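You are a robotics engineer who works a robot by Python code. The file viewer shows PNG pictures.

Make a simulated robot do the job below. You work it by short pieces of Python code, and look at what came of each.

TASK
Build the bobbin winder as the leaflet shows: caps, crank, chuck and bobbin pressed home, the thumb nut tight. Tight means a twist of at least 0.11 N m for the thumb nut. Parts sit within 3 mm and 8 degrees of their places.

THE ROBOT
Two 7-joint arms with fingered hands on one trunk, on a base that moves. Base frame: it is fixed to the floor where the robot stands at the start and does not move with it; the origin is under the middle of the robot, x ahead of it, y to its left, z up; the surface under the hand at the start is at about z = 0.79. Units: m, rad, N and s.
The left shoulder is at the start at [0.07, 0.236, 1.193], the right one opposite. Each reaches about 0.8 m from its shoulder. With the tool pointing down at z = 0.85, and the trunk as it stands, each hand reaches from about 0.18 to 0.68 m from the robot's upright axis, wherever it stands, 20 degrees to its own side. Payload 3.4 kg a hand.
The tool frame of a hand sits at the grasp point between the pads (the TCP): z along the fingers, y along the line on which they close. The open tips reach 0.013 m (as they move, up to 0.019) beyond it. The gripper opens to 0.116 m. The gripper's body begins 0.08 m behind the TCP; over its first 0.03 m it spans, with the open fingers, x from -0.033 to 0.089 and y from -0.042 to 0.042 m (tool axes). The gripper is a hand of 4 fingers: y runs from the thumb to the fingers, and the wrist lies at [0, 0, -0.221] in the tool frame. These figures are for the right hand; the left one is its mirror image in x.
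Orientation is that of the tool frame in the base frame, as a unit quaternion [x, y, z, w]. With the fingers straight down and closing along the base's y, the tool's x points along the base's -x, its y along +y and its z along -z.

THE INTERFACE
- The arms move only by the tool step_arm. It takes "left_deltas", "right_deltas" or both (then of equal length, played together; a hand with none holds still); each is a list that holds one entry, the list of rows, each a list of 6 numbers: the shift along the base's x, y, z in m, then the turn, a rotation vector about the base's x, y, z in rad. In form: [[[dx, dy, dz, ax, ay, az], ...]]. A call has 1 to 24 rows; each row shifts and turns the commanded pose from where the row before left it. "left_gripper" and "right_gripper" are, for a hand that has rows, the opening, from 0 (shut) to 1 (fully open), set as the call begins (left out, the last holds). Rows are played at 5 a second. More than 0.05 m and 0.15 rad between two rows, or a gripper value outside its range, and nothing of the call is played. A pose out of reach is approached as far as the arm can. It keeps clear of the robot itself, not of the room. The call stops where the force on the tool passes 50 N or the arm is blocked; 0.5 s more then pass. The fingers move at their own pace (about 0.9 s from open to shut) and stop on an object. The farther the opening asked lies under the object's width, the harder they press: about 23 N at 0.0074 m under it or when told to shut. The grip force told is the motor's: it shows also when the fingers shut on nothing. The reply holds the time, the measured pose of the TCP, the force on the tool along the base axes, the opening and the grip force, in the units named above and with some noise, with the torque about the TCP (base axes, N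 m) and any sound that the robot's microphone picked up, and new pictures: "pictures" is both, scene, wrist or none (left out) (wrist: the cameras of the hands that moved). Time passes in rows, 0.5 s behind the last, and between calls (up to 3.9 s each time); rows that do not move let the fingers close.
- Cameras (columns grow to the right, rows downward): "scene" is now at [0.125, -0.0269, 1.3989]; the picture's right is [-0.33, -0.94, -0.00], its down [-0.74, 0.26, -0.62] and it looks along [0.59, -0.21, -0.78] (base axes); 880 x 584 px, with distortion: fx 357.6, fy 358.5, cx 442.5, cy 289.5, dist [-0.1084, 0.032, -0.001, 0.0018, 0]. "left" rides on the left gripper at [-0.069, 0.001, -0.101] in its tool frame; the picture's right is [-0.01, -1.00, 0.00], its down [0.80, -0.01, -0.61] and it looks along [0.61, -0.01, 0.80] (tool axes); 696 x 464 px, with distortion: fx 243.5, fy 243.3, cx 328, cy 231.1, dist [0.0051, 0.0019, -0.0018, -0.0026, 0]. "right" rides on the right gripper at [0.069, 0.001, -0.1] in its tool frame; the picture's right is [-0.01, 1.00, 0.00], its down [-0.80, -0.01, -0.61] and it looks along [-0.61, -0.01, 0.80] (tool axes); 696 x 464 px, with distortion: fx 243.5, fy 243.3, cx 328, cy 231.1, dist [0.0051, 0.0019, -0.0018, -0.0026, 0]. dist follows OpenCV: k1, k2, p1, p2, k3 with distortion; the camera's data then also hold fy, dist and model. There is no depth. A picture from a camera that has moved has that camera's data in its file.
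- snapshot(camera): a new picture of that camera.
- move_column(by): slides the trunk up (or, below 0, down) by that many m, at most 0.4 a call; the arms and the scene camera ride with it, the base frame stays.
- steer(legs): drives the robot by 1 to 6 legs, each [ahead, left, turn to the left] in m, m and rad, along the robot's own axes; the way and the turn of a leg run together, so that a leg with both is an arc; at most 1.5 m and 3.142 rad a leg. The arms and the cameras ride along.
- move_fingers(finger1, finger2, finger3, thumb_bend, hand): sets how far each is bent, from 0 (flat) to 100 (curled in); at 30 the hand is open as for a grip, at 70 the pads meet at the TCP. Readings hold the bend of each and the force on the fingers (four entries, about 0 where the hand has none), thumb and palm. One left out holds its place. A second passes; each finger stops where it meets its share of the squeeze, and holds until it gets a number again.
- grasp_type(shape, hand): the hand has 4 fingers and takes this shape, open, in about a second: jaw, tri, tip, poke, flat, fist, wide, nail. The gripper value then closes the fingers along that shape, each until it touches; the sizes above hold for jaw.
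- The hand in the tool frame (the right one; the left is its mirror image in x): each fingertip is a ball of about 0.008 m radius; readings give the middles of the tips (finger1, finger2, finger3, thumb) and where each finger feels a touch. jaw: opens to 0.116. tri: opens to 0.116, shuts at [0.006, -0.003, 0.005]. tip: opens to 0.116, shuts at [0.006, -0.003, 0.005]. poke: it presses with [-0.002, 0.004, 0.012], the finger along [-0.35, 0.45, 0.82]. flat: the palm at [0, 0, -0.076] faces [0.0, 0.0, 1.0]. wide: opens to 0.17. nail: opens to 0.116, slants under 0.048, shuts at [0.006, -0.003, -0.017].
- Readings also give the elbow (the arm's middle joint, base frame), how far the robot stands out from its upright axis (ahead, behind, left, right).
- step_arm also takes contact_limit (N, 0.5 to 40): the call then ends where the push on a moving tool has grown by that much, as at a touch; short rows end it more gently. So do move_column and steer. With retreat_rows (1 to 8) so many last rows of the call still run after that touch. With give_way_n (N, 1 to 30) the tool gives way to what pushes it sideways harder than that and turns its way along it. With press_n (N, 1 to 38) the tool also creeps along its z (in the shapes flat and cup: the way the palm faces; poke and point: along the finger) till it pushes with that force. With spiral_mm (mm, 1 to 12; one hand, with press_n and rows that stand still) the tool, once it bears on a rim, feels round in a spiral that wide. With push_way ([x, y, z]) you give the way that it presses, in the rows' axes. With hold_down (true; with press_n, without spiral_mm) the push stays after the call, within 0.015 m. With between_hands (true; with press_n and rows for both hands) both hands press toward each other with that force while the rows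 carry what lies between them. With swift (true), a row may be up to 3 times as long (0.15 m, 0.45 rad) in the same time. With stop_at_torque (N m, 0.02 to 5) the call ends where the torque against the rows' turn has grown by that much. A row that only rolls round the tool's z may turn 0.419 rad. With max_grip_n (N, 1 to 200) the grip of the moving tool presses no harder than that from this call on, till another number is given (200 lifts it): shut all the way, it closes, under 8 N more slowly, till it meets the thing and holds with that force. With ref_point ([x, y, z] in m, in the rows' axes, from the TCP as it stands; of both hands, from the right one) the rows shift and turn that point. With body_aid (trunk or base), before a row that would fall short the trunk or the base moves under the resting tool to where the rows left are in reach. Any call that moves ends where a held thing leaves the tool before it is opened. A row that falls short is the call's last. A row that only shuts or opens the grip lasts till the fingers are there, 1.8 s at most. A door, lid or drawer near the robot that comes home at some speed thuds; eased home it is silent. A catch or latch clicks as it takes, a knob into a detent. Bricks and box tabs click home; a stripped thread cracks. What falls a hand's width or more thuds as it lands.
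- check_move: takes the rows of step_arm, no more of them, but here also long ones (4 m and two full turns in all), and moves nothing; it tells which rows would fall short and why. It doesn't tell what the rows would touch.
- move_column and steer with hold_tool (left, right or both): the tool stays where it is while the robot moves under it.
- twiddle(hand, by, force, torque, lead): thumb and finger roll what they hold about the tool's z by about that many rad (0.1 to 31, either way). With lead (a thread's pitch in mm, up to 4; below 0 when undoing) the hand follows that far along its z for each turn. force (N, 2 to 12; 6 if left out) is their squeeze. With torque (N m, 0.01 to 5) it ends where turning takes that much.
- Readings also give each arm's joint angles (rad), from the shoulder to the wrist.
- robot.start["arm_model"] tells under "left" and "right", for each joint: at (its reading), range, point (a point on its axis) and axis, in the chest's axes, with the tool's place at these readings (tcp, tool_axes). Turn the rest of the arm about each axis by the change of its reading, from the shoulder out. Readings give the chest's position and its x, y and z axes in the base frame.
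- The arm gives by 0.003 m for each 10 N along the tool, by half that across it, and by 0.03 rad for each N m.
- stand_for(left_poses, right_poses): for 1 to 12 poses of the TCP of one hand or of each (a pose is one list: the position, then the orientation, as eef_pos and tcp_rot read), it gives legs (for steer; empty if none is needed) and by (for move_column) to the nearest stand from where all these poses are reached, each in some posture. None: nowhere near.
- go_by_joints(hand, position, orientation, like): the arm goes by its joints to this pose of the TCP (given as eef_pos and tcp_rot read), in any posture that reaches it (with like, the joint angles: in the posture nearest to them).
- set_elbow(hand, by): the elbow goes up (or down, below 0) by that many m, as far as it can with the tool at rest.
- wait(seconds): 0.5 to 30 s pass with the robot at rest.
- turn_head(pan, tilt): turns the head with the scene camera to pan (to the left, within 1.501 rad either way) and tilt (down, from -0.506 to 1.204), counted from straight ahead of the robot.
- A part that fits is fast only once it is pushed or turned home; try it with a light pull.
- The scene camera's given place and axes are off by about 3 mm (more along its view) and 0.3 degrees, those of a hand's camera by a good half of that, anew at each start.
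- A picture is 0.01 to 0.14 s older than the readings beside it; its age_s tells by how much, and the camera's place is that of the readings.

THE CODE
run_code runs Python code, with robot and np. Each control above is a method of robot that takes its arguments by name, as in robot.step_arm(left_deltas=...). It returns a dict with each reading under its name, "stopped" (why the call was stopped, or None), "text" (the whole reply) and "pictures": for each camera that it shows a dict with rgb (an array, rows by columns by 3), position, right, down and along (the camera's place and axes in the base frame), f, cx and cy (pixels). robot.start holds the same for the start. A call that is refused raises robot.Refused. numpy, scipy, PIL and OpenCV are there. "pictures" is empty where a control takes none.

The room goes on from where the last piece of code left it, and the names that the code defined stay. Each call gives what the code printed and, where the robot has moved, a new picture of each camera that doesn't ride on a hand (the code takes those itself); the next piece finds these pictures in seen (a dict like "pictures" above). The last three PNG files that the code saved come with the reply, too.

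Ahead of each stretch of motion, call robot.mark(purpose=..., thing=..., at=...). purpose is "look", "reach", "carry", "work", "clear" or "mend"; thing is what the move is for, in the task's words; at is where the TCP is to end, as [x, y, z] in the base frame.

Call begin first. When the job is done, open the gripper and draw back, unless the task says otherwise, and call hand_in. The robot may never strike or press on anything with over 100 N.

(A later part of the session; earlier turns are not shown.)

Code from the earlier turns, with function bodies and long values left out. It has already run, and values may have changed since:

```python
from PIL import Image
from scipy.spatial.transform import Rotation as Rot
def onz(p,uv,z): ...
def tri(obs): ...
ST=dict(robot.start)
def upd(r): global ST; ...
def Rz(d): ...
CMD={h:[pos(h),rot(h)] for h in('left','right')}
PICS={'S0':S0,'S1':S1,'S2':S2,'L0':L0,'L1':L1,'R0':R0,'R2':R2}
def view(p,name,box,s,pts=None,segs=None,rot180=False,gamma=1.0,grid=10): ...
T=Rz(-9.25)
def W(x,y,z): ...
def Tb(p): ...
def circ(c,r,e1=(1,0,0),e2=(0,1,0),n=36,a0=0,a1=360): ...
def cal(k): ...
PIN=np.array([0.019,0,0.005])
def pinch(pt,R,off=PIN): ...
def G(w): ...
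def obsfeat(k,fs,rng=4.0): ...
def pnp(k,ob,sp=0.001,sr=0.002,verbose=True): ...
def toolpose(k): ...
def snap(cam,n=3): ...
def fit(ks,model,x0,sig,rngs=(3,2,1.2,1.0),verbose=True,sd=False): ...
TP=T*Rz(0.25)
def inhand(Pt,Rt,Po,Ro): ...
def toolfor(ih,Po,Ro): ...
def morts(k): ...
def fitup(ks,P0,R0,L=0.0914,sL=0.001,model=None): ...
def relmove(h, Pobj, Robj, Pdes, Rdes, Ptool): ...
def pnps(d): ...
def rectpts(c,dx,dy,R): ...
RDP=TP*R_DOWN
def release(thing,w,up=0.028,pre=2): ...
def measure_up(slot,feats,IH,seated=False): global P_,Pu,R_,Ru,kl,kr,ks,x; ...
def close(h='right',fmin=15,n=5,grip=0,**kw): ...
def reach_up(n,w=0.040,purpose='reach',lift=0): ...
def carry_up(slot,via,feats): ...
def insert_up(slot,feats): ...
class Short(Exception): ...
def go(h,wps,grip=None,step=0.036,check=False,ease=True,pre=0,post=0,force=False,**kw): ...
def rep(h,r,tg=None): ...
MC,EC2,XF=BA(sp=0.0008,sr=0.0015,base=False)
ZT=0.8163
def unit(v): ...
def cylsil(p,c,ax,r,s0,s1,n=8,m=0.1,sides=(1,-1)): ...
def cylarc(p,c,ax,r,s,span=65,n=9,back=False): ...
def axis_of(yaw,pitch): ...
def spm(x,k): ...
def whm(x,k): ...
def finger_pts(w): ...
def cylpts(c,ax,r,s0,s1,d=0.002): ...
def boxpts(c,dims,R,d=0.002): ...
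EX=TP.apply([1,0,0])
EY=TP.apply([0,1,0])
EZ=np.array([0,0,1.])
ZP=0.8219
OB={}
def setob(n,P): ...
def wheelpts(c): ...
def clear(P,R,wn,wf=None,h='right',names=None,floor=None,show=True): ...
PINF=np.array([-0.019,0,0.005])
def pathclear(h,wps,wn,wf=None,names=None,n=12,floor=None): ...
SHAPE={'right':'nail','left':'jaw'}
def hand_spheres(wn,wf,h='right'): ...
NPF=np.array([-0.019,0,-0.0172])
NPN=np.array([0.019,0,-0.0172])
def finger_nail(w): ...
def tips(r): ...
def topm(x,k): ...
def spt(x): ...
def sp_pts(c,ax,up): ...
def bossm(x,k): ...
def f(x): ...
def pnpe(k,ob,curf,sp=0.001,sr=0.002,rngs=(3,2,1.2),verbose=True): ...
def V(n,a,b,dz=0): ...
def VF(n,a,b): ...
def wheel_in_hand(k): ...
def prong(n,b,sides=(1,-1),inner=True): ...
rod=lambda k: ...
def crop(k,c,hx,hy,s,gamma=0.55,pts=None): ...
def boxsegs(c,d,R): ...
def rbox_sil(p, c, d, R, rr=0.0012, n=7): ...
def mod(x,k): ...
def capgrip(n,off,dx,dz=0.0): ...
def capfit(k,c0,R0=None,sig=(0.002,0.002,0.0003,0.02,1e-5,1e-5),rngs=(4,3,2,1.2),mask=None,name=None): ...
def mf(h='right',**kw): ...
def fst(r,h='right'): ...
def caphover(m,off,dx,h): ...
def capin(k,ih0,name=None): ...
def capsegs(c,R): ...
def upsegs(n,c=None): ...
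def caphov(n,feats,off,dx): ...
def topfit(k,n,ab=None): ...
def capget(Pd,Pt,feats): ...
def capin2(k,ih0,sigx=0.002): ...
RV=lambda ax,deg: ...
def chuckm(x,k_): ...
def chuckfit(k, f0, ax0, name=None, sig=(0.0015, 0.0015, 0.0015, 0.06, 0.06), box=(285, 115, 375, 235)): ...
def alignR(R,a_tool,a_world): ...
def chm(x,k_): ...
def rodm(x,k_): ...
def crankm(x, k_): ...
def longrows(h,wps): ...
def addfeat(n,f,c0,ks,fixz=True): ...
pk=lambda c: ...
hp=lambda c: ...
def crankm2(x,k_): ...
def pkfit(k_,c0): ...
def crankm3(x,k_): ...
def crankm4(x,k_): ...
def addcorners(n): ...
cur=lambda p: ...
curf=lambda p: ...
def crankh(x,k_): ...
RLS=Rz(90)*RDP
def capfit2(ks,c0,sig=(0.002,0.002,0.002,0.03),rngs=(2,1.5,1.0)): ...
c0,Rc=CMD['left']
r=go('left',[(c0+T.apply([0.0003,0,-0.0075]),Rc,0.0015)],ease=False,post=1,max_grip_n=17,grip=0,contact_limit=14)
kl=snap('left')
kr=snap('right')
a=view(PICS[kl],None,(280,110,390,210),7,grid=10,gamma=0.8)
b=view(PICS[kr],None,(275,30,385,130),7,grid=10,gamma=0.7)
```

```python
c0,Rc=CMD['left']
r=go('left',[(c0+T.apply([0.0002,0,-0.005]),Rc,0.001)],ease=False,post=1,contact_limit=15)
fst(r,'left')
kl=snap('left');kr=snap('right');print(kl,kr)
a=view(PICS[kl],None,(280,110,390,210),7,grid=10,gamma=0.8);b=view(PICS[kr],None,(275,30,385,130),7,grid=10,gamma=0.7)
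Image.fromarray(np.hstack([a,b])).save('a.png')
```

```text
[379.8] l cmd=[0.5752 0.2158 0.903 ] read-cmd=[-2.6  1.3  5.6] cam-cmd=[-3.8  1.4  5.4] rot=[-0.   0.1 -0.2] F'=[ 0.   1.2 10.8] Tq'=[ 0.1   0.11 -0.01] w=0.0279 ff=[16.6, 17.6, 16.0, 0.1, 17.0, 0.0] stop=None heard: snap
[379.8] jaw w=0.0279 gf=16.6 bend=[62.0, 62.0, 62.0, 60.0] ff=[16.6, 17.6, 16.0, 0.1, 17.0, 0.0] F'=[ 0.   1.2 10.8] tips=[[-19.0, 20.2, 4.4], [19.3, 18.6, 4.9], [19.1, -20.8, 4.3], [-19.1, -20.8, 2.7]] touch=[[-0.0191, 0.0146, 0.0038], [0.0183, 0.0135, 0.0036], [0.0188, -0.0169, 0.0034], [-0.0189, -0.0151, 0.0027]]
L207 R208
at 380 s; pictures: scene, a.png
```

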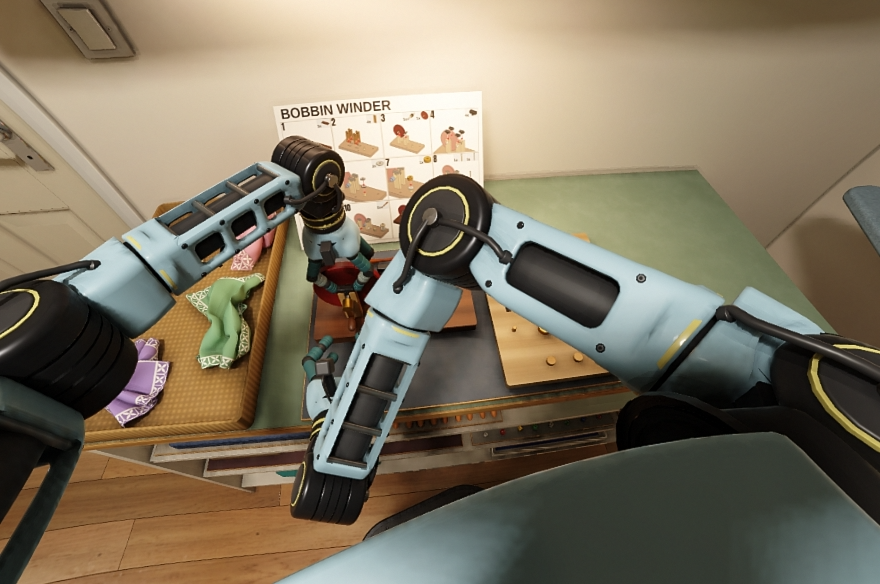

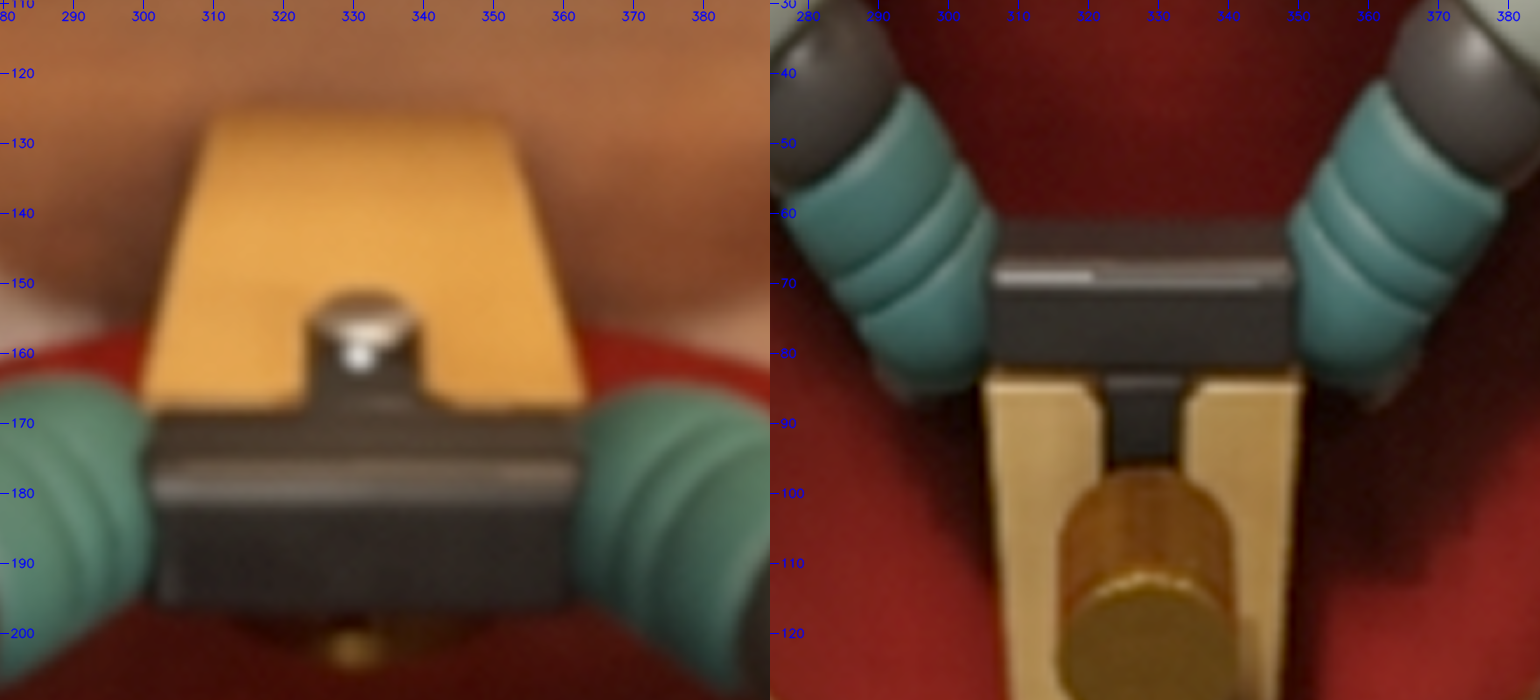

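```python
p=cal('L207');P,R=toolpose('L207')
print(Tb(P),Tb(onz(p,(312,167.7),0.8995)),Tb(onz(p,(330,125.5),ZP)))
print(Tb(onz(p,(330,151),0.8855)))
view(PICS['L207'],'a.png',(230,60,600,300),2.7,grid=20,gamma=0.8)
```

```text
[0.5714 0.2172 0.9084] [0.5955 0.2261 0.8995] [0.5958 0.2174 0.8219]
[0.5988 0.2176 0.8855]
at 380 s; pictures: a.png
```

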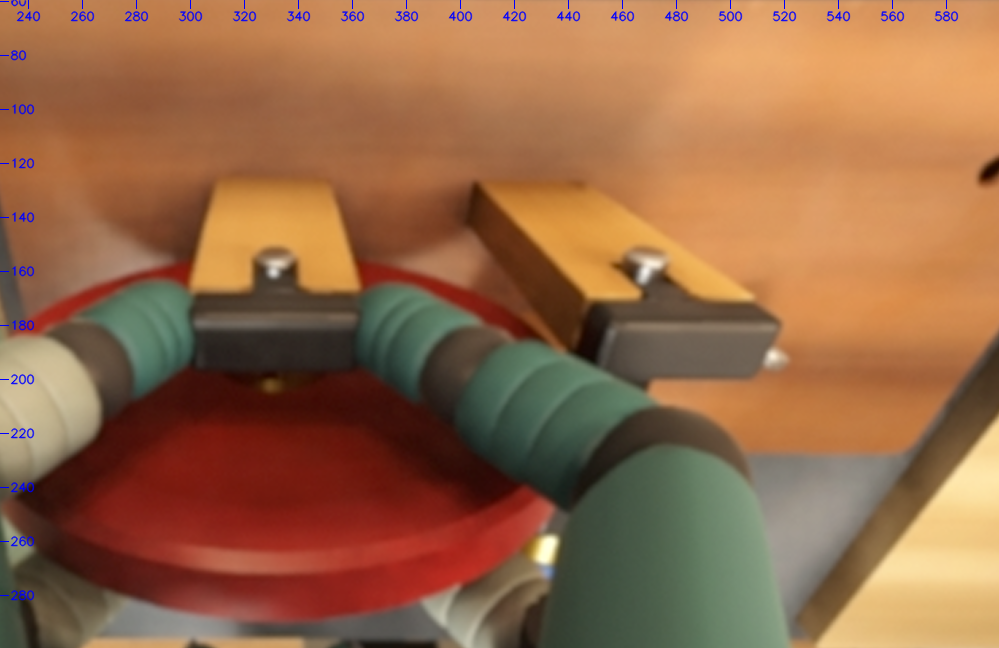

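```python
for w in(0.042,0.06,0.076,0.092): print(w,(np.array(finger_pts(w))*1000).round(1).tolist())
c0,Rc=CMD['left']
up=c0+[0,0,0.068];up=up+T.apply([-0.001,0,0])
robot.mark(purpose='clear',thing='caps',at=up.tolist())
r=go('left',[(c0+[0,0,0.006],Rc,0.003),(up,Rc,0.02)],grip=G(0.044),ease=False)
hv=W(0.5595,0.197,0.962)
robot.mark(purpose='reach',thing='crank',at=W(0.5595,0.197,0.893).tolist())
r=go('left',[(W(0.565,0.205,0.975),Rz(75)*RDP),(W(0.5595,0.197,0.972),RLS)],grip=G(0.094),post=0)
r=go('left',[(W(0.5595,0.197,0.925),RLS,0.02)],post=1)
kl=snap('left');kr=snap('right');print(kl,kr)
view(PICS[kl],'a.png',(130,60,530,330),2.6,grid=20,gamma=0.8)
view(PICS[kr],'b.png',(220,0,480,220),4,grid=20,gamma=0.7)
```

```text
0.042 [[29.0, 5.0], [38.1, -7.0], [51.6, -36.8], [32.0, -74.0]]
0.06 [[38.0, 5.0], [44.3, -7.7], [52.9, -37.4], [32.0, -74.0]]
0.076 [[46.0, 5.0], [49.7, -8.3], [53.8, -37.9], [32.0, -74.0]]
0.092 [[54.0, 5.0], [55.0, -9.0], [54.7, -38.3], [32.0, -74.0]]
[381.7] l cmd=[0.5742 0.2158 0.971 ] read-cmd=[-3.2  1.  -0.8] cam-cmd=[-2.9  0.3 -0.3] rot=[-0.2  0.2 -0.2] F'=[ 0.4 -0.4  0.3] Tq'=[0.02 0.   0.02] w=0.0441 ff=[0.0, 0.0, 0.0, 0.0, 0.0, 0.0] stop=None
[385.3] l cmd=[0.5595 0.197  0.972 ] read-cmd=[-2.7  2.8  0.6] cam-cmd=[-1.1  1.3  0.9] rot=[-0.2 -0.  -0.3] F'=[ 0.4 -0.1  0.3] Tq'=[-0.   -0.04  0.  ] w=0.0946 ff=[0.0, 0.1, 0.0, 0.0, 0.0, 0.0] stop=None
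[386.5] l cmd=[0.5595 0.197  0.925 ] read-cmd=[-0.4  0.3 -1.6] cam-cmd=[-1.3 -0.5  0.1] rot=[-0.2 -0.1 -0.3] F'=[-0.2 -0.7 -0.2] Tq'=[ 0.01 -0.02  0.03] w=0.0947 ff=[0.0, 0.0, 0.0, 0.0, 0.0, 0.1] stop=None
L209 R210
at 386 s; pictures: scene, a.png, b.png
```

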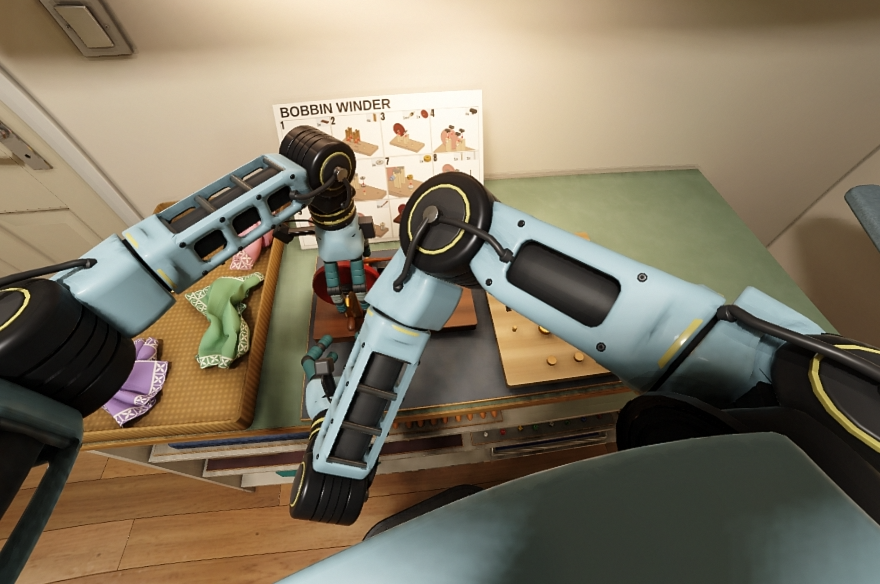

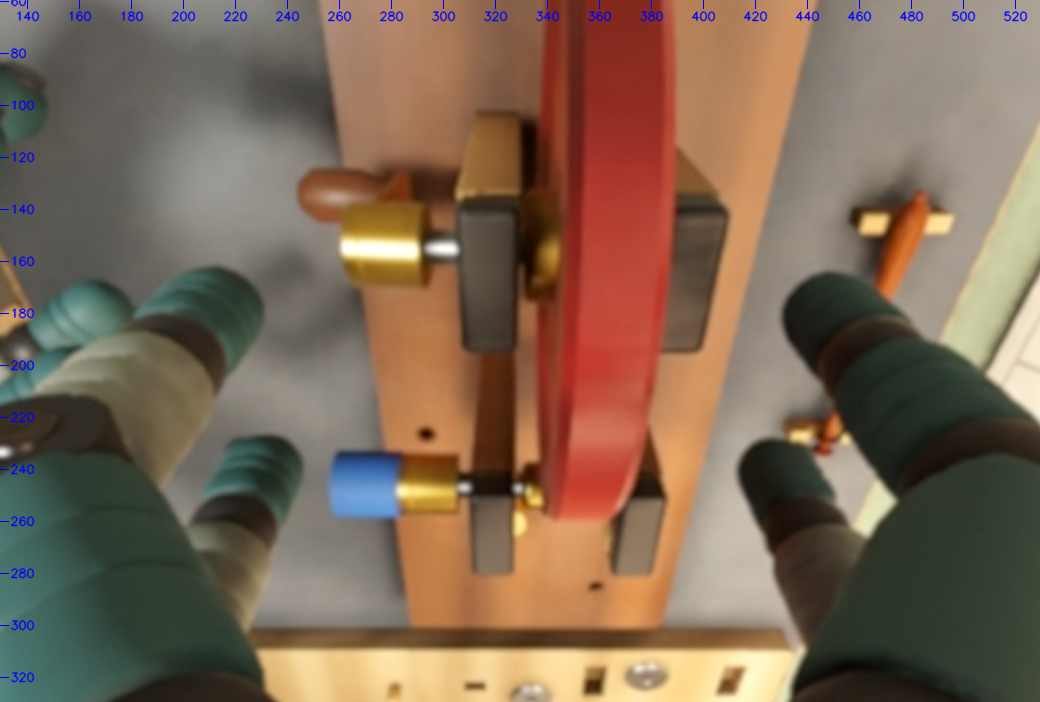

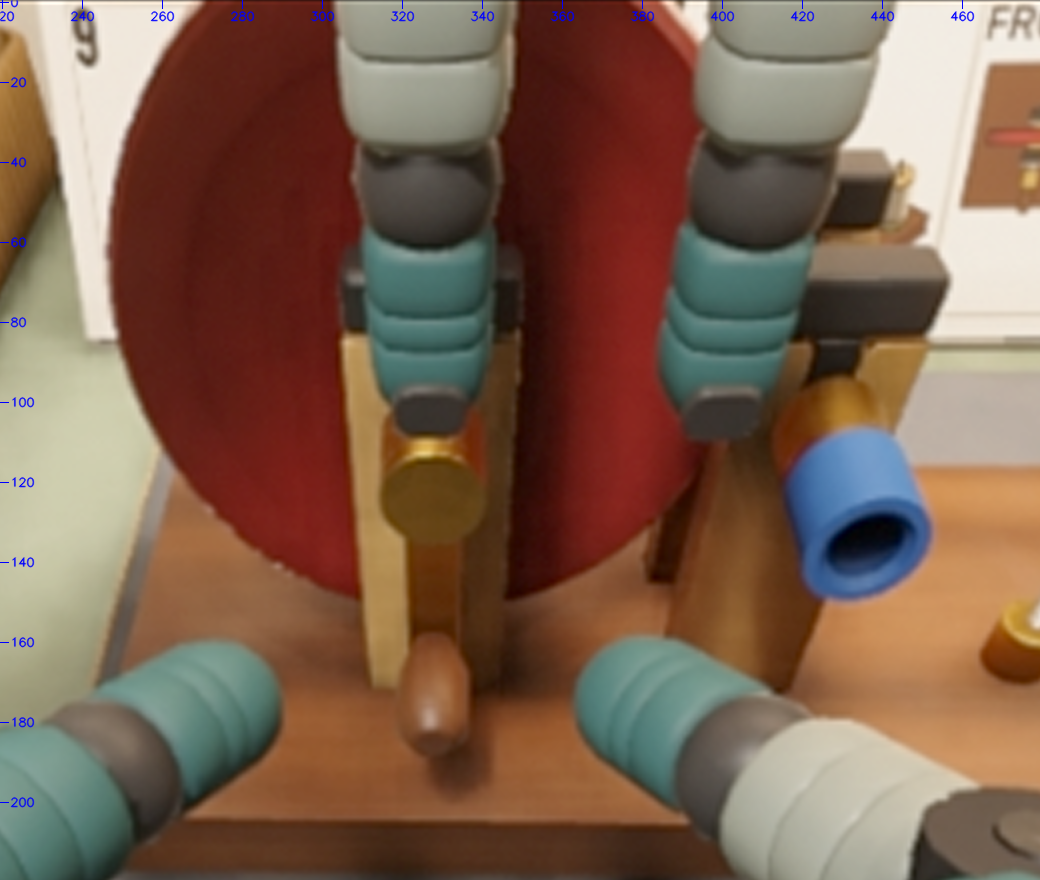

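```python
p=cal('L209');P,R=toolpose('L209');print('tcp',Tb(P),np.degrees(Tb((R*RLS.inv()).as_rotvec())))
for nm,uv,z in [('hub back',(260.7,155),0.8925),('hub face',(293,155),0.8925),('rod',(299,155),0.888),('NL cap front',(305.7,165),0.909),('NL cap rear',(328.5,165),0.909),('FL cap rear',(405,165),0.909)]:
    print(nm,Tb(onz(p,uv,z)).round(4))
tips=np.array(ST['left_fingertips']);print([Tb(P+R.apply(t)).round(4).tolist() for t in tips])
```

```text
tcp [0.5582 0.1965 0.9251] [-0.2069 -0.077  -0.3258]
hub back [0.5197 0.2177 0.8925]
hub face [0.5375 0.2179 0.8925]
rod [0.5403 0.2162 0.888 ]
NL cap front [0.5458 0.219  0.909 ]
NL cap rear [0.5571 0.219  0.909 ]
FL cap rear [0.5953 0.2192 0.909 ]
[[0.503, 0.2156, 0.9205], [0.5024, 0.1773, 0.9203], [0.6133, 0.1774, 0.9203], [0.613, 0.2157, 0.9201]]
at 386 s; pictures: none, as the robot has not moved
```

```python
c0,Rc=CMD['left']
tgt=c0+T.apply([0.0012,0.0002,-0.0322])
r=go('left',[(tgt,Rc,0.005)],ease=False,post=1,contact_limit=3,grip=G(0.088))
fst(r,'left')
kl=snap('left');kr=snap('right');print(kl,kr)
p=cal(kl);P,R=toolpose(kl);tips=np.array(ST['left_fingertips']);TW=[P+R.apply(t) for t in tips];print([Tb(t).round(4).tolist() for t in TW])
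view(p,'a.png',(190,110,480,290),3.6,grid=20,gamma=0.7,pts=TW)
view(PICS[kr],'b.png',(270,40,450,200),6,grid=20,gamma=0.7)
```

```text
[388.3] l cmd=[0.5607 0.1972 0.8928] read-cmd=[-1.8  1.   1.7] cam-cmd=[-1.9  0.4  0.2] rot=[-0.2 -0.  -0.3] F'=[ 0.6 -1.4  0.8] Tq'=[0.02 0.01 0.01] w=0.0864 ff=[0.0, 0.0, 0.0, 0.1, 0.0, 0.0] stop=None
[388.3] jaw w=0.0864 gf=0.0 bend=[40.0, 40.0, 40.0, 41.0] ff=[0.0, 0.0, 0.0, 0.1, 0.0, 0.0] F'=[ 0.6 -1.4  0.8] tips=[[-18.9, 52.7, 3.5], [18.9, 53.0, 5.4], [19.5, -52.4, 4.8], [-19.2, -52.4, 4.6]] touch=None
L211 R212
[[0.5062, 0.2166, 0.8894], [0.5058, 0.1788, 0.8877], [0.6112, 0.178, 0.8884], [0.6113, 0.2167, 0.8884]]
at 388 s; pictures: scene, a.png, b.png
```

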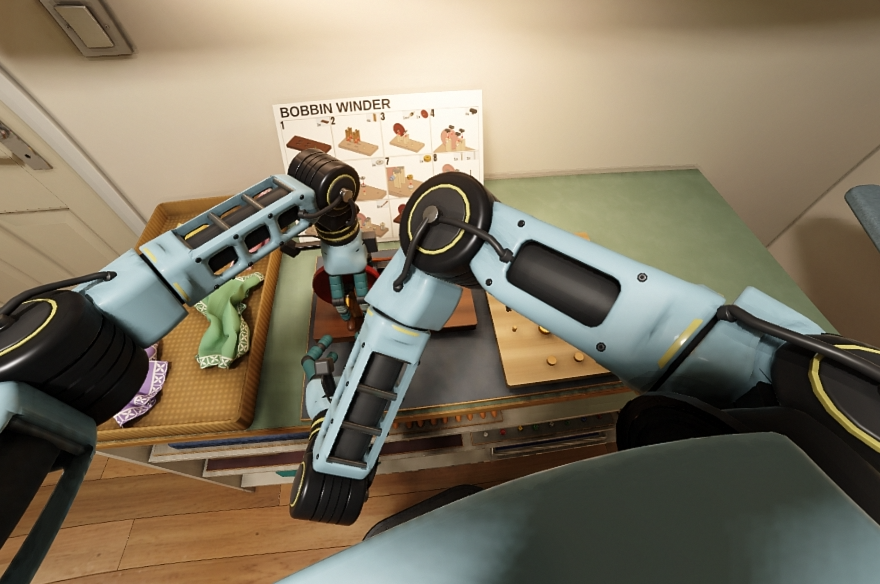

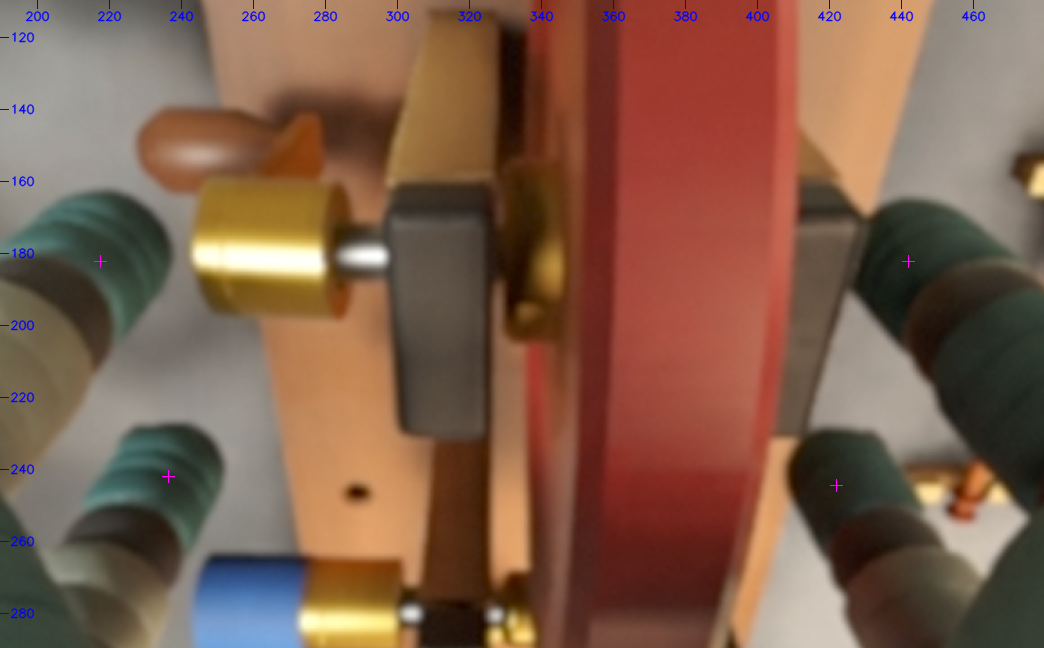

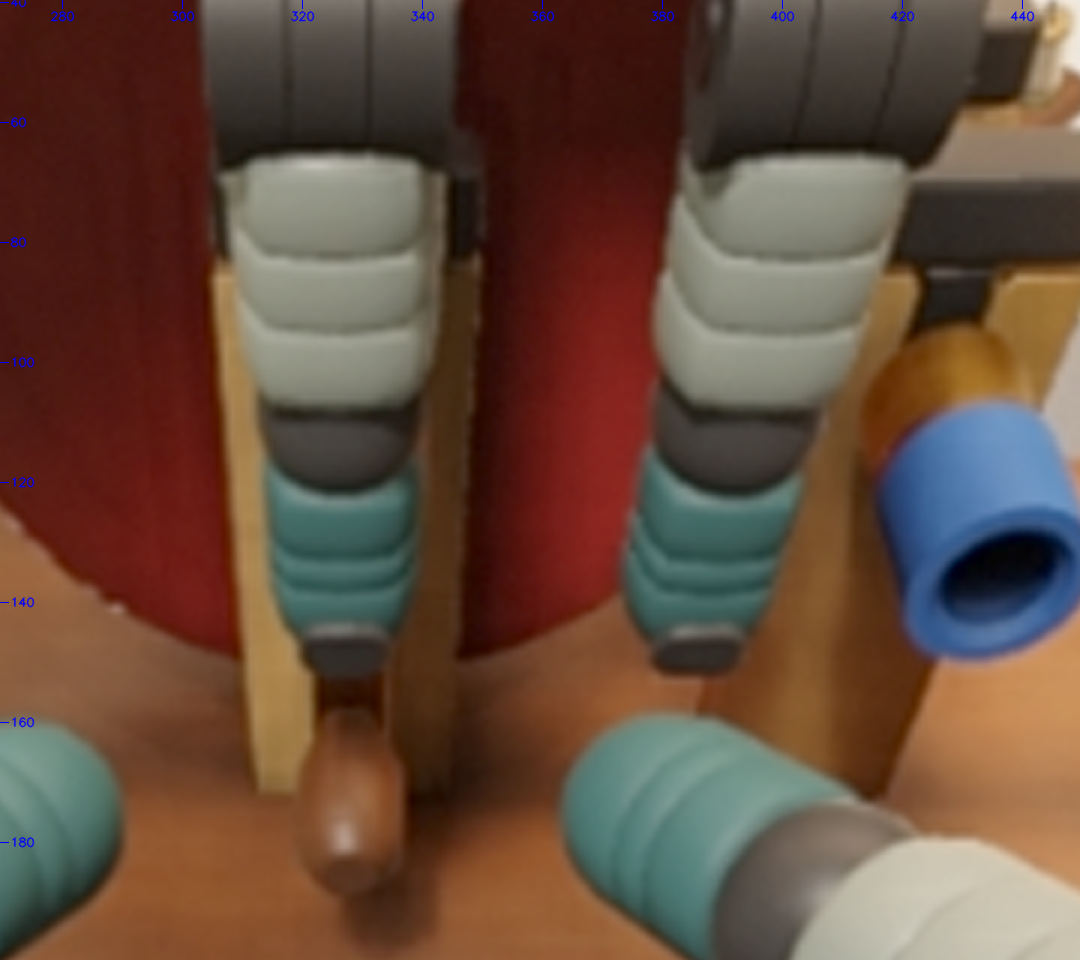

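```python
def sphsil(p,c,r,a0=0,a1=360,n=24):
    d=c-p['position'];D=np.linalg.norm(d);d=d/D
    e1=p['right']-d*(p['right']@d);e1/=np.linalg.norm(e1);e2=np.cross(d,e1)
    return circ(c-d*r*r/D,r*np.sqrt(1-r*r/D/D),e1,e2,n,a0,a1)
pL=cal('L211');pR=cal('R212');pR0=cal('R210')
# hub back centre from both views
hb,res=tri([(pL,(243.5,178.5)),(pR0,(327.5,123.5))]);print('hub back',Tb(hb),res)
bl,res=tri([(pL,(218,180.5)),(pR,(326.7,138))]);print('ball',Tb(bl),res)
a=view(pL,None,(195,145,305,215),9,grid=10,gamma=0.7,segs=[sphsil(pL,bl,0.008)[0],circ(hb,0.009,EY,EZ)[0],circ(hb+EX*0.0177,0.009,EY,EZ)[0]])
b=view(pR,None,(305,100,350,170),9,grid=10,gamma=0.7,segs=[sphsil(pR,bl,0.008)[0]])
c=view(pR0,None,(305,85,350,155),9,grid=10,gamma=0.7,segs=[circ(hb,0.009,EY,EZ)[0]])
Image.fromarray(np.hstack([a,b,c])).save('a.png')
```

```text
hub back [0.519  0.2185 0.8903] [array([0.3, 0.9]), array([-0.6,  0.3])]
ball [0.5065 0.2178 0.8891] [array([-0.5, -1.1]), array([ 0.8, -0.4])]
at 388 s; pictures: a.png
```

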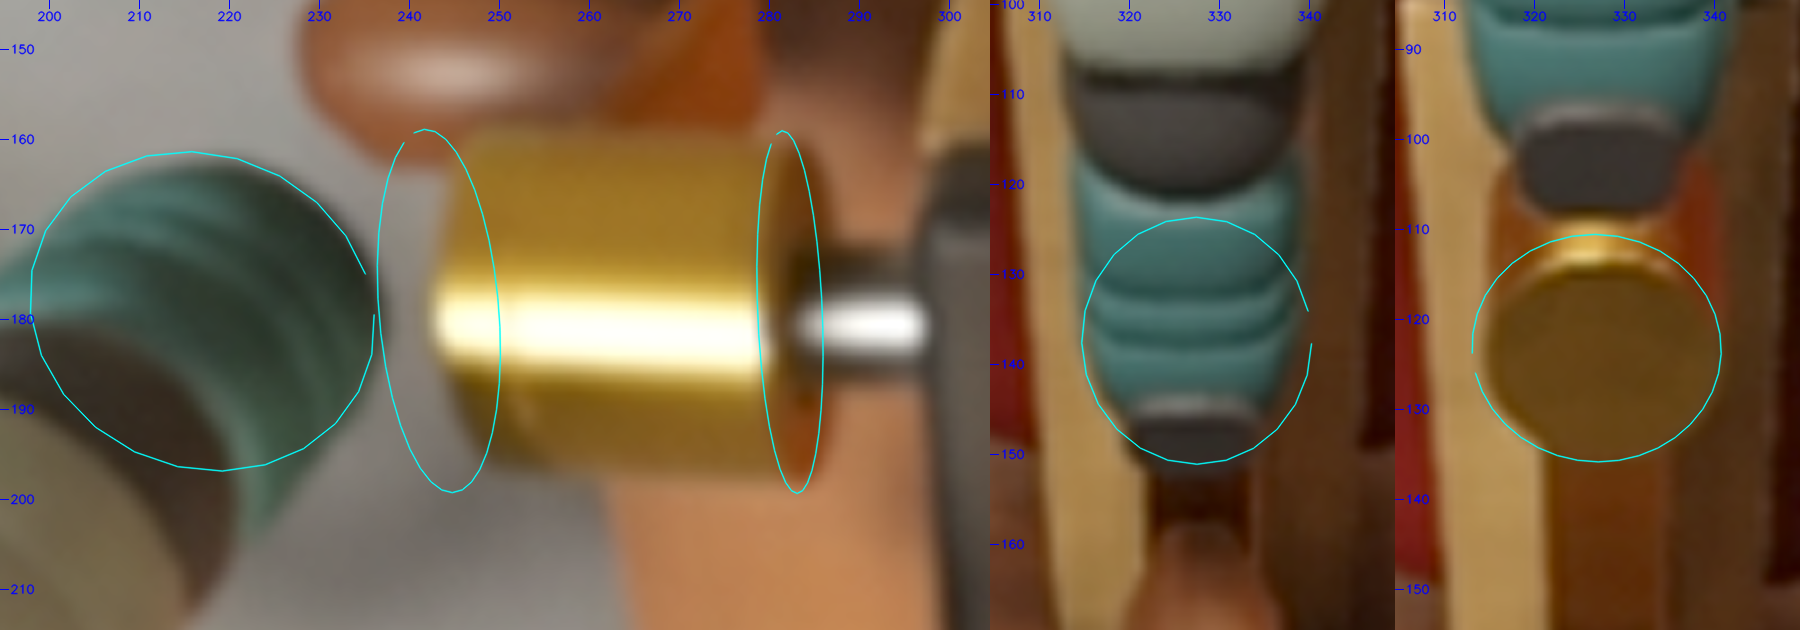

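```python
robot.mark(purpose='work',thing='crank',at=CMD['left'][0].tolist())
r=go('left',[],grip=G(0.072),pre=3,max_grip_n=7)
fst(r,'left')
kl=snap('left');kr=snap('right');print(kl,kr)
view(PICS[kl],'a.png',(190,110,480,290),3.6,grid=20,gamma=0.7)
```

```text
[389.7] l cmd=[0.5607 0.1972 0.8928] read-cmd=[-1.8  1.   1.9] cam-cmd=[-1.8  0.3  0.4] rot=[-0.2 -0.1 -0.3] F'=[0.9 0.9 0.5] Tq'=[ 0.   -0.01  0.  ] w=0.0735 ff=[0.2, 0.0, 0.0, 0.1, 0.5, 0.0] stop=None heard: snap
[389.7] jaw w=0.0735 gf=0.0 bend=[45.0, 45.0, 45.0, 44.0] ff=[0.2, 0.0, 0.0, 0.1, 0.5, 0.0] F'=[0.9 0.9 0.5] tips=[[-19.0, 43.7, 3.9], [19.3, 43.7, 5.4], [19.0, -44.2, 5.3], [-19.0, -45.3, 5.6]] touch=[None, None, None, [-0.0187, -0.0379, 0.0049]]
L213 R214
at 390 s; pictures: scene, a.png
```

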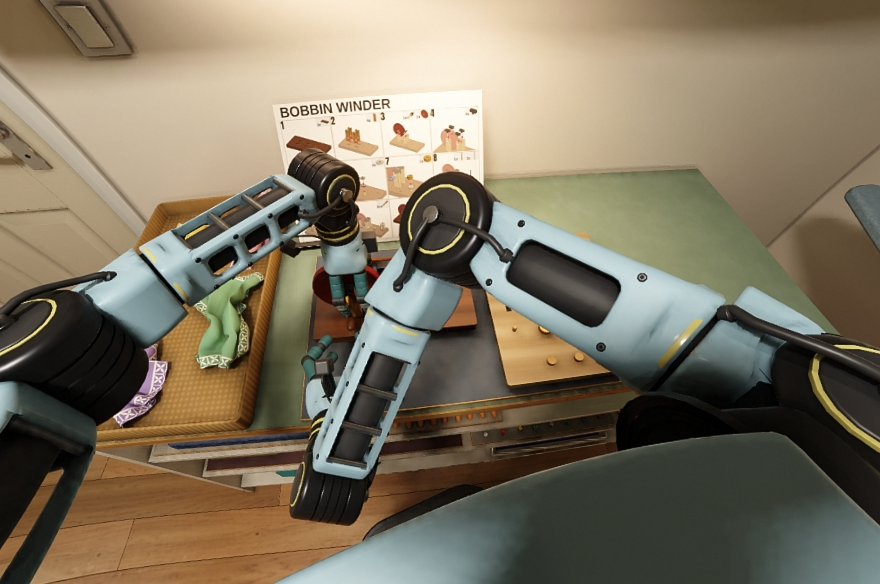

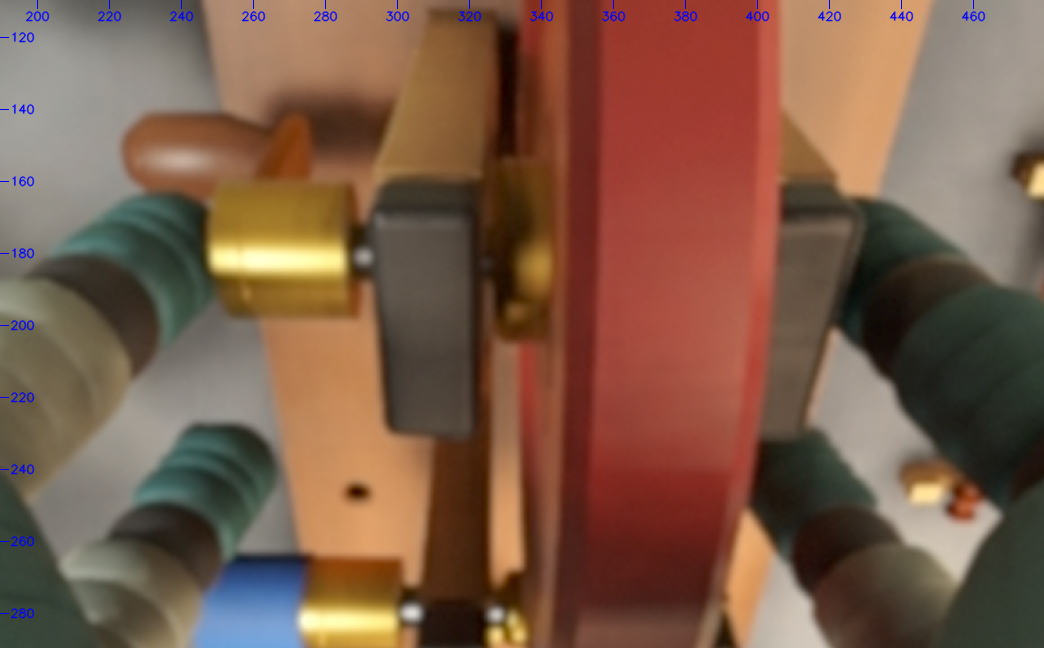

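```python
k='L213'
o=obsfeat(k,['hG','washer','washer2','pk1','tNL'],rng=5)
pnp(k,{n:o[n] for n in o if n!='hG'},sp=0.002,sr=0.003)
p=cal(k);print('hG',Tb(onz(p,o['hG'],0.8215)),Tb(XF['hG']))
a=view(p,'a.png',(220,95,450,335),5,grid=10,gamma=0.6,segs=capsegs(W(0.5505,0.2165,0.9055),TP)[:1]+capsegs(W(0.5885,0.2165,0.9055),TP)[:1]+capsegs(W(0.5505,0.147,0.9055),TP)[:1]+capsegs(W(0.5885,0.147,0.9055),TP)[:1]+[boxsegs(W(0.5498,0.2161,ZP),(0.012,0.03,0),TP)[0],circ(W(0.5395,0.216,0.888),0.009,EY,EZ)[0],circ(W(0.5395,0.147,0.888),0.009,EY,EZ)[0],circ(W(0.5622,0.216,0.888),0.06,EY,EZ,90)[0],circ(W(0.5758,0.216,0.888),0.06,EY,EZ,90)[0]])
```

```text
L213 pnp shift T-frame mm [ 0.41 -0.87  0.55] deg [-0.07  0.09  0.07] {'washer': [0.4, 0.2], 'washer2': [-0.4, -0.8], 'pk1': [-0.1, 0.2], 'tNL': [0.1, 0.0]}
hG [0.5217 0.1157 0.8215] [0.5211 0.1151 0.8215]
at 390 s; pictures: a.png
```

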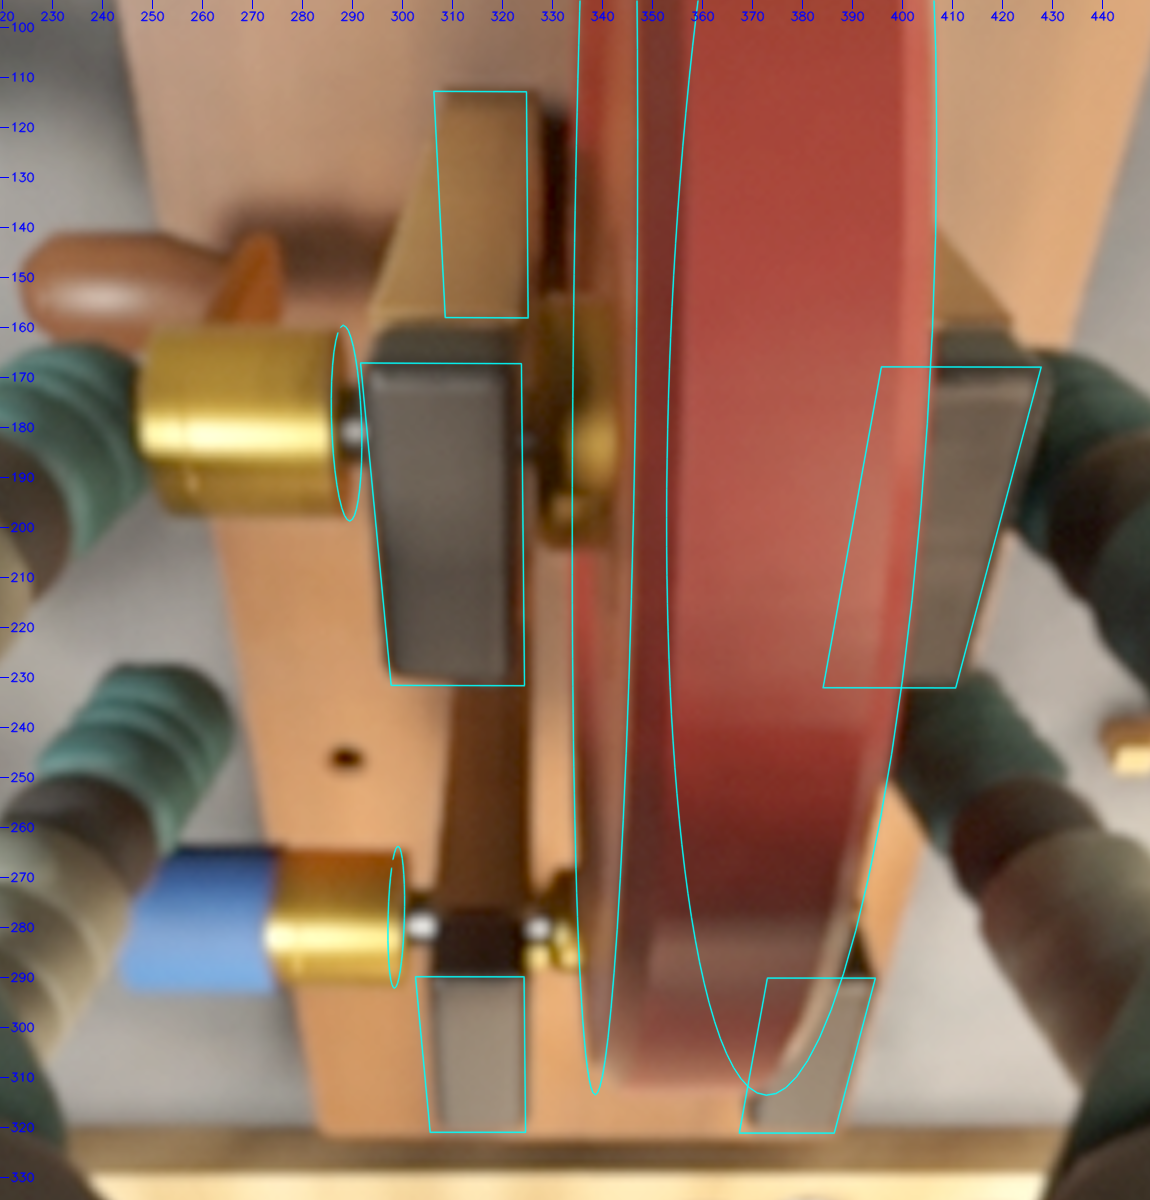

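```python
setob('wheel',OB['wheel'].data-EX*0.006);setob('cap3',OB['cap3'].data-EX*0.006)
def cylpts(c,ax,r,s0,s1,n=12,m=8):
    ax=unit(ax);e1=unit(np.cross(ax,[0.3,0.5,0.81]));e2=np.cross(ax,e1)
    return np.array([c+ax*s+rr*(np.cos(t)*e1+np.sin(t)*e2) for s in np.linspace(s0,s1,m) for t in np.linspace(0,2*np.pi,n,endpoint=False) for rr in (r,)]+[c+ax*s0,c+ax*s1])
setob('crank',np.vstack([cylpts(W(0.5395,0.216,0.888),EX,0.009,-0.0177,0),cylpts(W(0.5395,0.216,0.852),EX,0.0065,-0.0375,-0.012)]))
print(NPN,NPF,PIN,PINF,SHAPE)
SHAPE['right']='nail'
names=['mNR','mFR','cap1','cap4','chuck','spin','wheel']
for nm,off in(('near',NPN),('far',NPF)):
    for yaw in range(-30,211,15):
        R=Rz(yaw)*RDP;P=pinch(W(0.5545,0.077,0.8338+0.0093),R,off)
        w=(0.034,0.034)
        c=clear(P,R,*w,names=names);print(nm,yaw,min(c.values()) if c else '>15',c)
```

```text
[ 0.019   0.     -0.0172] [-0.019   0.     -0.0172] [0.019 0.    0.005] [-0.019  0.     0.005] {'right': 'tip', 'left': 'jaw'}
near -30 -9.8 {'mNR': 14.2, 'mFR': -9.8, 'cap4': 8.6, 'spin': 4.3}
near -15 -2.7 {'mNR': 1.0, 'mFR': 0.7, 'cap1': 7.9, 'cap4': 12.0, 'spin': -2.7, 'wheel': 8.8}
near 0 -10.1 {'mNR': -10.1, 'mFR': -10.0, 'cap1': 4.3, 'cap4': 3.8, 'chuck': 4.8, 'spin': 0.7, 'wheel': 8.9}
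near 15 -8.9 {'mNR': -6.6, 'mFR': -8.6, 'cap1': 5.3, 'cap4': -1.4, 'chuck': -3.5, 'spin': -8.9, 'wheel': -0.8}
near 30 -10.6 {'mNR': -10.6, 'mFR': 1.1, 'cap1': 1.8, 'cap4': 1.5, 'chuck': 0.8, 'spin': -10.2, 'wheel': -0.7}
near 45 -10.9 {'mNR': -10.9, 'mFR': 11.7, 'cap1': -6.4, 'cap4': 7.8, 'chuck': -10.0, 'spin': -6.5, 'wheel': 12.6}
near 60 -8.4 {'mNR': -7.8, 'mFR': 14.3, 'cap1': -5.8, 'cap4': 10.3, 'chuck': -8.4, 'spin': -2.7}
near 75 -0.0 {'mNR': 2.2, 'mFR': 13.2, 'cap1': 0.6, 'cap4': 8.7, 'chuck': -0.0, 'spin': 7.4}
near 90 3.3 {'mNR': 9.0, 'mFR': 4.4, 'cap1': 4.0, 'cap4': 3.3, 'chuck': 11.3, 'spin': 14.6}
near 105 -6.6 {'mNR': 7.4, 'mFR': -6.6, 'cap1': 1.8, 'cap4': -1.7, 'spin': 4.3}
near 120 -10.2 {'mNR': -3.4, 'mFR': -10.2, 'cap1': -3.8, 'cap4': 3.3, 'spin': -7.0, 'wheel': 9.0}
near 135 -10.9 {'mNR': -10.9, 'mFR': -0.4, 'cap1': -6.4, 'cap4': 13.7, 'chuck': 4.8, 'spin': -10.7, 'wheel': -1.7}
near 150 -10.9 {'mNR': -10.9, 'mFR': -9.8, 'cap1': -3.8, 'cap4': 8.6, 'chuck': -6.5, 'spin': -7.0, 'wheel': 2.0}
near 165 -9.8 {'mNR': -0.5, 'mFR': 0.7, 'cap1': 7.2, 'cap4': 12.0, 'chuck': -9.8, 'spin': -4.2, 'wheel': 8.8}
near 180 -10.1 {'mNR': -10.1, 'cap1': 4.3, 'chuck': -4.7, 'spin': 0.7, 'wheel': 8.9}
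near 195 -6.6 {'mNR': -6.6, 'cap1': 5.3, 'chuck': -3.5, 'spin': 2.3}
near 210 0.8 {'mNR': 7.3, 'cap1': 12.1, 'cap4': 12.9, 'chuck': 0.8, 'spin': 7.3}
far -30 -10.9 {'mNR': -10.9, 'mFR': -9.8, 'cap1': -3.8, 'cap4': 8.6, 'chuck': -6.5, 'spin': -7.0, 'wheel': 2.0}
far -15 -9.8 {'mNR': -0.5, 'mFR': 0.7, 'cap1': 7.2, 'cap4': 12.0, 'chuck': -9.8, 'spin': -4.2, 'wheel': 8.8}
far 0 -10.1 {'mNR': -10.1, 'cap1': 4.3, 'chuck': -4.7, 'spin': 0.7, 'wheel': 8.9}
far 15 -6.6 {'mNR': -6.6, 'cap1': 5.3, 'chuck': -3.5, 'spin': 2.3}
far 30 0.8 {'mNR': 7.3, 'cap1': 12.1, 'chuck': 0.8, 'spin': 7.3}
far 45 9.2 {'chuck': 9.2}
far 60 >15 {}
far 75 >15 {}
far 90 >15 {}
far 105 >15 {}
far 120 >15 {}
far 135 0.6 {'mFR': 0.6, 'cap4': 13.7, 'spin': 14.8}
far 150 -9.8 {'mNR': 14.2, 'mFR': -9.8, 'cap4': 8.6, 'spin': 4.3}
far 165 -2.7 {'mNR': 1.0, 'mFR': 0.7, 'cap1': 7.9, 'cap4': 12.0, 'spin': -2.7, 'wheel': 8.8}
far 180 -10.1 {'mNR': -10.1, 'mFR': -10.0, 'cap1': 4.3, 'cap4': 3.8, 'chuck': 4.8, 'spin': 0.7, 'wheel': 8.9}
far 195 -8.9 {'mNR': -6.6, 'mFR': -8.6, 'cap1': 5.3, 'cap4': -1.4, 'chuck': -3.5, 'spin': -8.9, 'wheel': -0.8}
far 210 -10.6 {'mNR': -10.6, 'mFR': 1.1, 'cap1': 1.8, 'cap4': 1.5, 'chuck': 0.8, 'spin': -10.2, 'wheel': -0.7}
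at 390 s; pictures: none, as the robot has not moved
```

```python
RS=Rz(90)*RDP
c0,Rc=CMD['left']
wl=[(c0+[0,0,0.008],Rc,0.004),(c0+[0,0,0.075],Rc,0.03),(W(0.48,0.36,1.0),RLS)]
go('left',wl,check=True)
p0,R0=CMD['right']
half=Rot.from_rotvec(0.5*(RS*R0.inv()).as_rotvec())*R0
hv=pinch(W(0.5681,-0.0828,0.877),RS,NPF)
wr=[(W(0.46,0.08,0.955),half),(W(0.55,-0.07,0.92),RS),(hv,RS)]
SHAPE['right']='tip'
go('right',wr,check=True)
try: print(pathclear('right',wr,0.034))
except Exception as e: print(e)
```

```text
13 every row is in reach
19 every row is in reach
{}
at 390 s; pictures: scene
```

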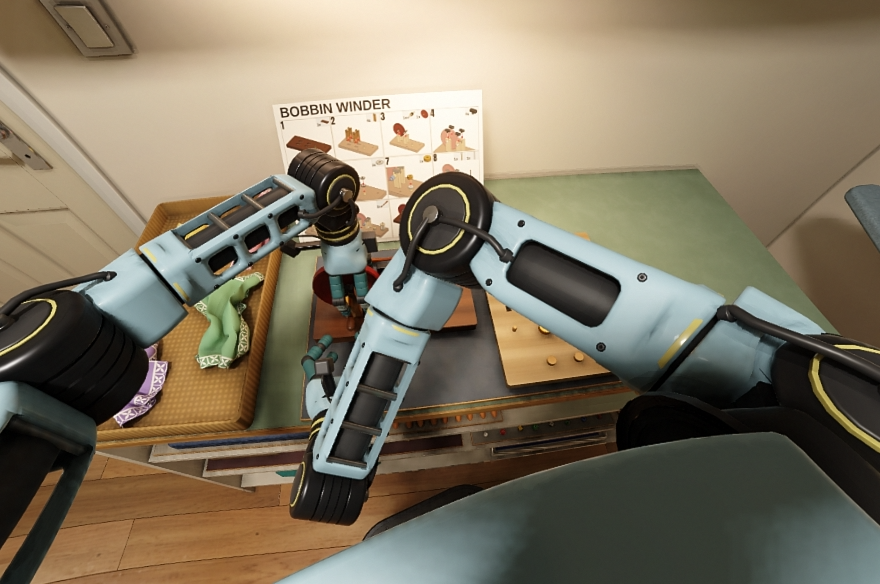

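```python
wl=[(c0+[0,0,0.008],Rc,0.004),(c0+[0,0,0.08],Rc,0.03),(W(0.48,0.36,1.0),RLS)]
robot.mark(purpose='clear',thing='crank',at=wl[-1][0].tolist())
r=go('left',wl,grip=G(0.096),pre=1,ease=False,max_grip_n=200)
robot.mark(purpose='reach',thing='steel disc',at=pinch(W(0.5681,-0.0828,ZT+0.0092),RS,NPF).tolist())
r=go('right',wr)
r=upd(robot.grasp_type(shape='nail',hand='right'));SHAPE['right']='nail';fst(r)
kr=snap('right');ks=snap('scene');kl=snap('left');print(kr,ks,kl)
view(PICS[kr],'a.png',(0,0,696,464),1.6,grid=50,gamma=0.9)
view(PICS[ks],'b.png',(300,220,660,420),3,grid=20,gamma=0.9)
```

```text
[393.4] l cmd=[0.48 0.36 1.  ] read-cmd=[-2.2  1.8 -0.5] cam-cmd=[-2.3  0.2  0.7] rot=[-0.4 -0.1 -0.3] F'=[ 0.8  0.1 -0.7] Tq'=[-0.03  0.01 -0.01] w=0.097 ff=[0.0, 0.1, 0.0, 0.0, 0.0, 0.1] stop=None
[398.6] r cmd=[ 0.5682 -0.1018  0.8598] read-cmd=[-2.   2.1 -3.3] cam-cmd=[-1.4  1.3 -2.9] rot=[-0.2 -0.4 -0. ] F'=[0.7 0.5 0.1] Tq'=[-0.    0.03 -0.02] w=0.0342 ff=[0.0, 0.1, 0.1, 0.0, 0.0, 0.1] stop=None
[399.5] nail w=0.1146 gf=0.1 bend=[32.0, 31.0, 31.0, 31.0] ff=[0.1, 0.0, 0.1, 0.0, 0.0, 0.0] F'=[0.3 0.8 0. ] tips=[[19.0, 64.7, 4.8], [-18.3, 65.7, 5.1], [-18.8, -64.7, 5.1], [18.2, -64.7, 5.5]] touch=None
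R215 S216 L217
at 400 s; pictures: scene, a.png, b.png
```

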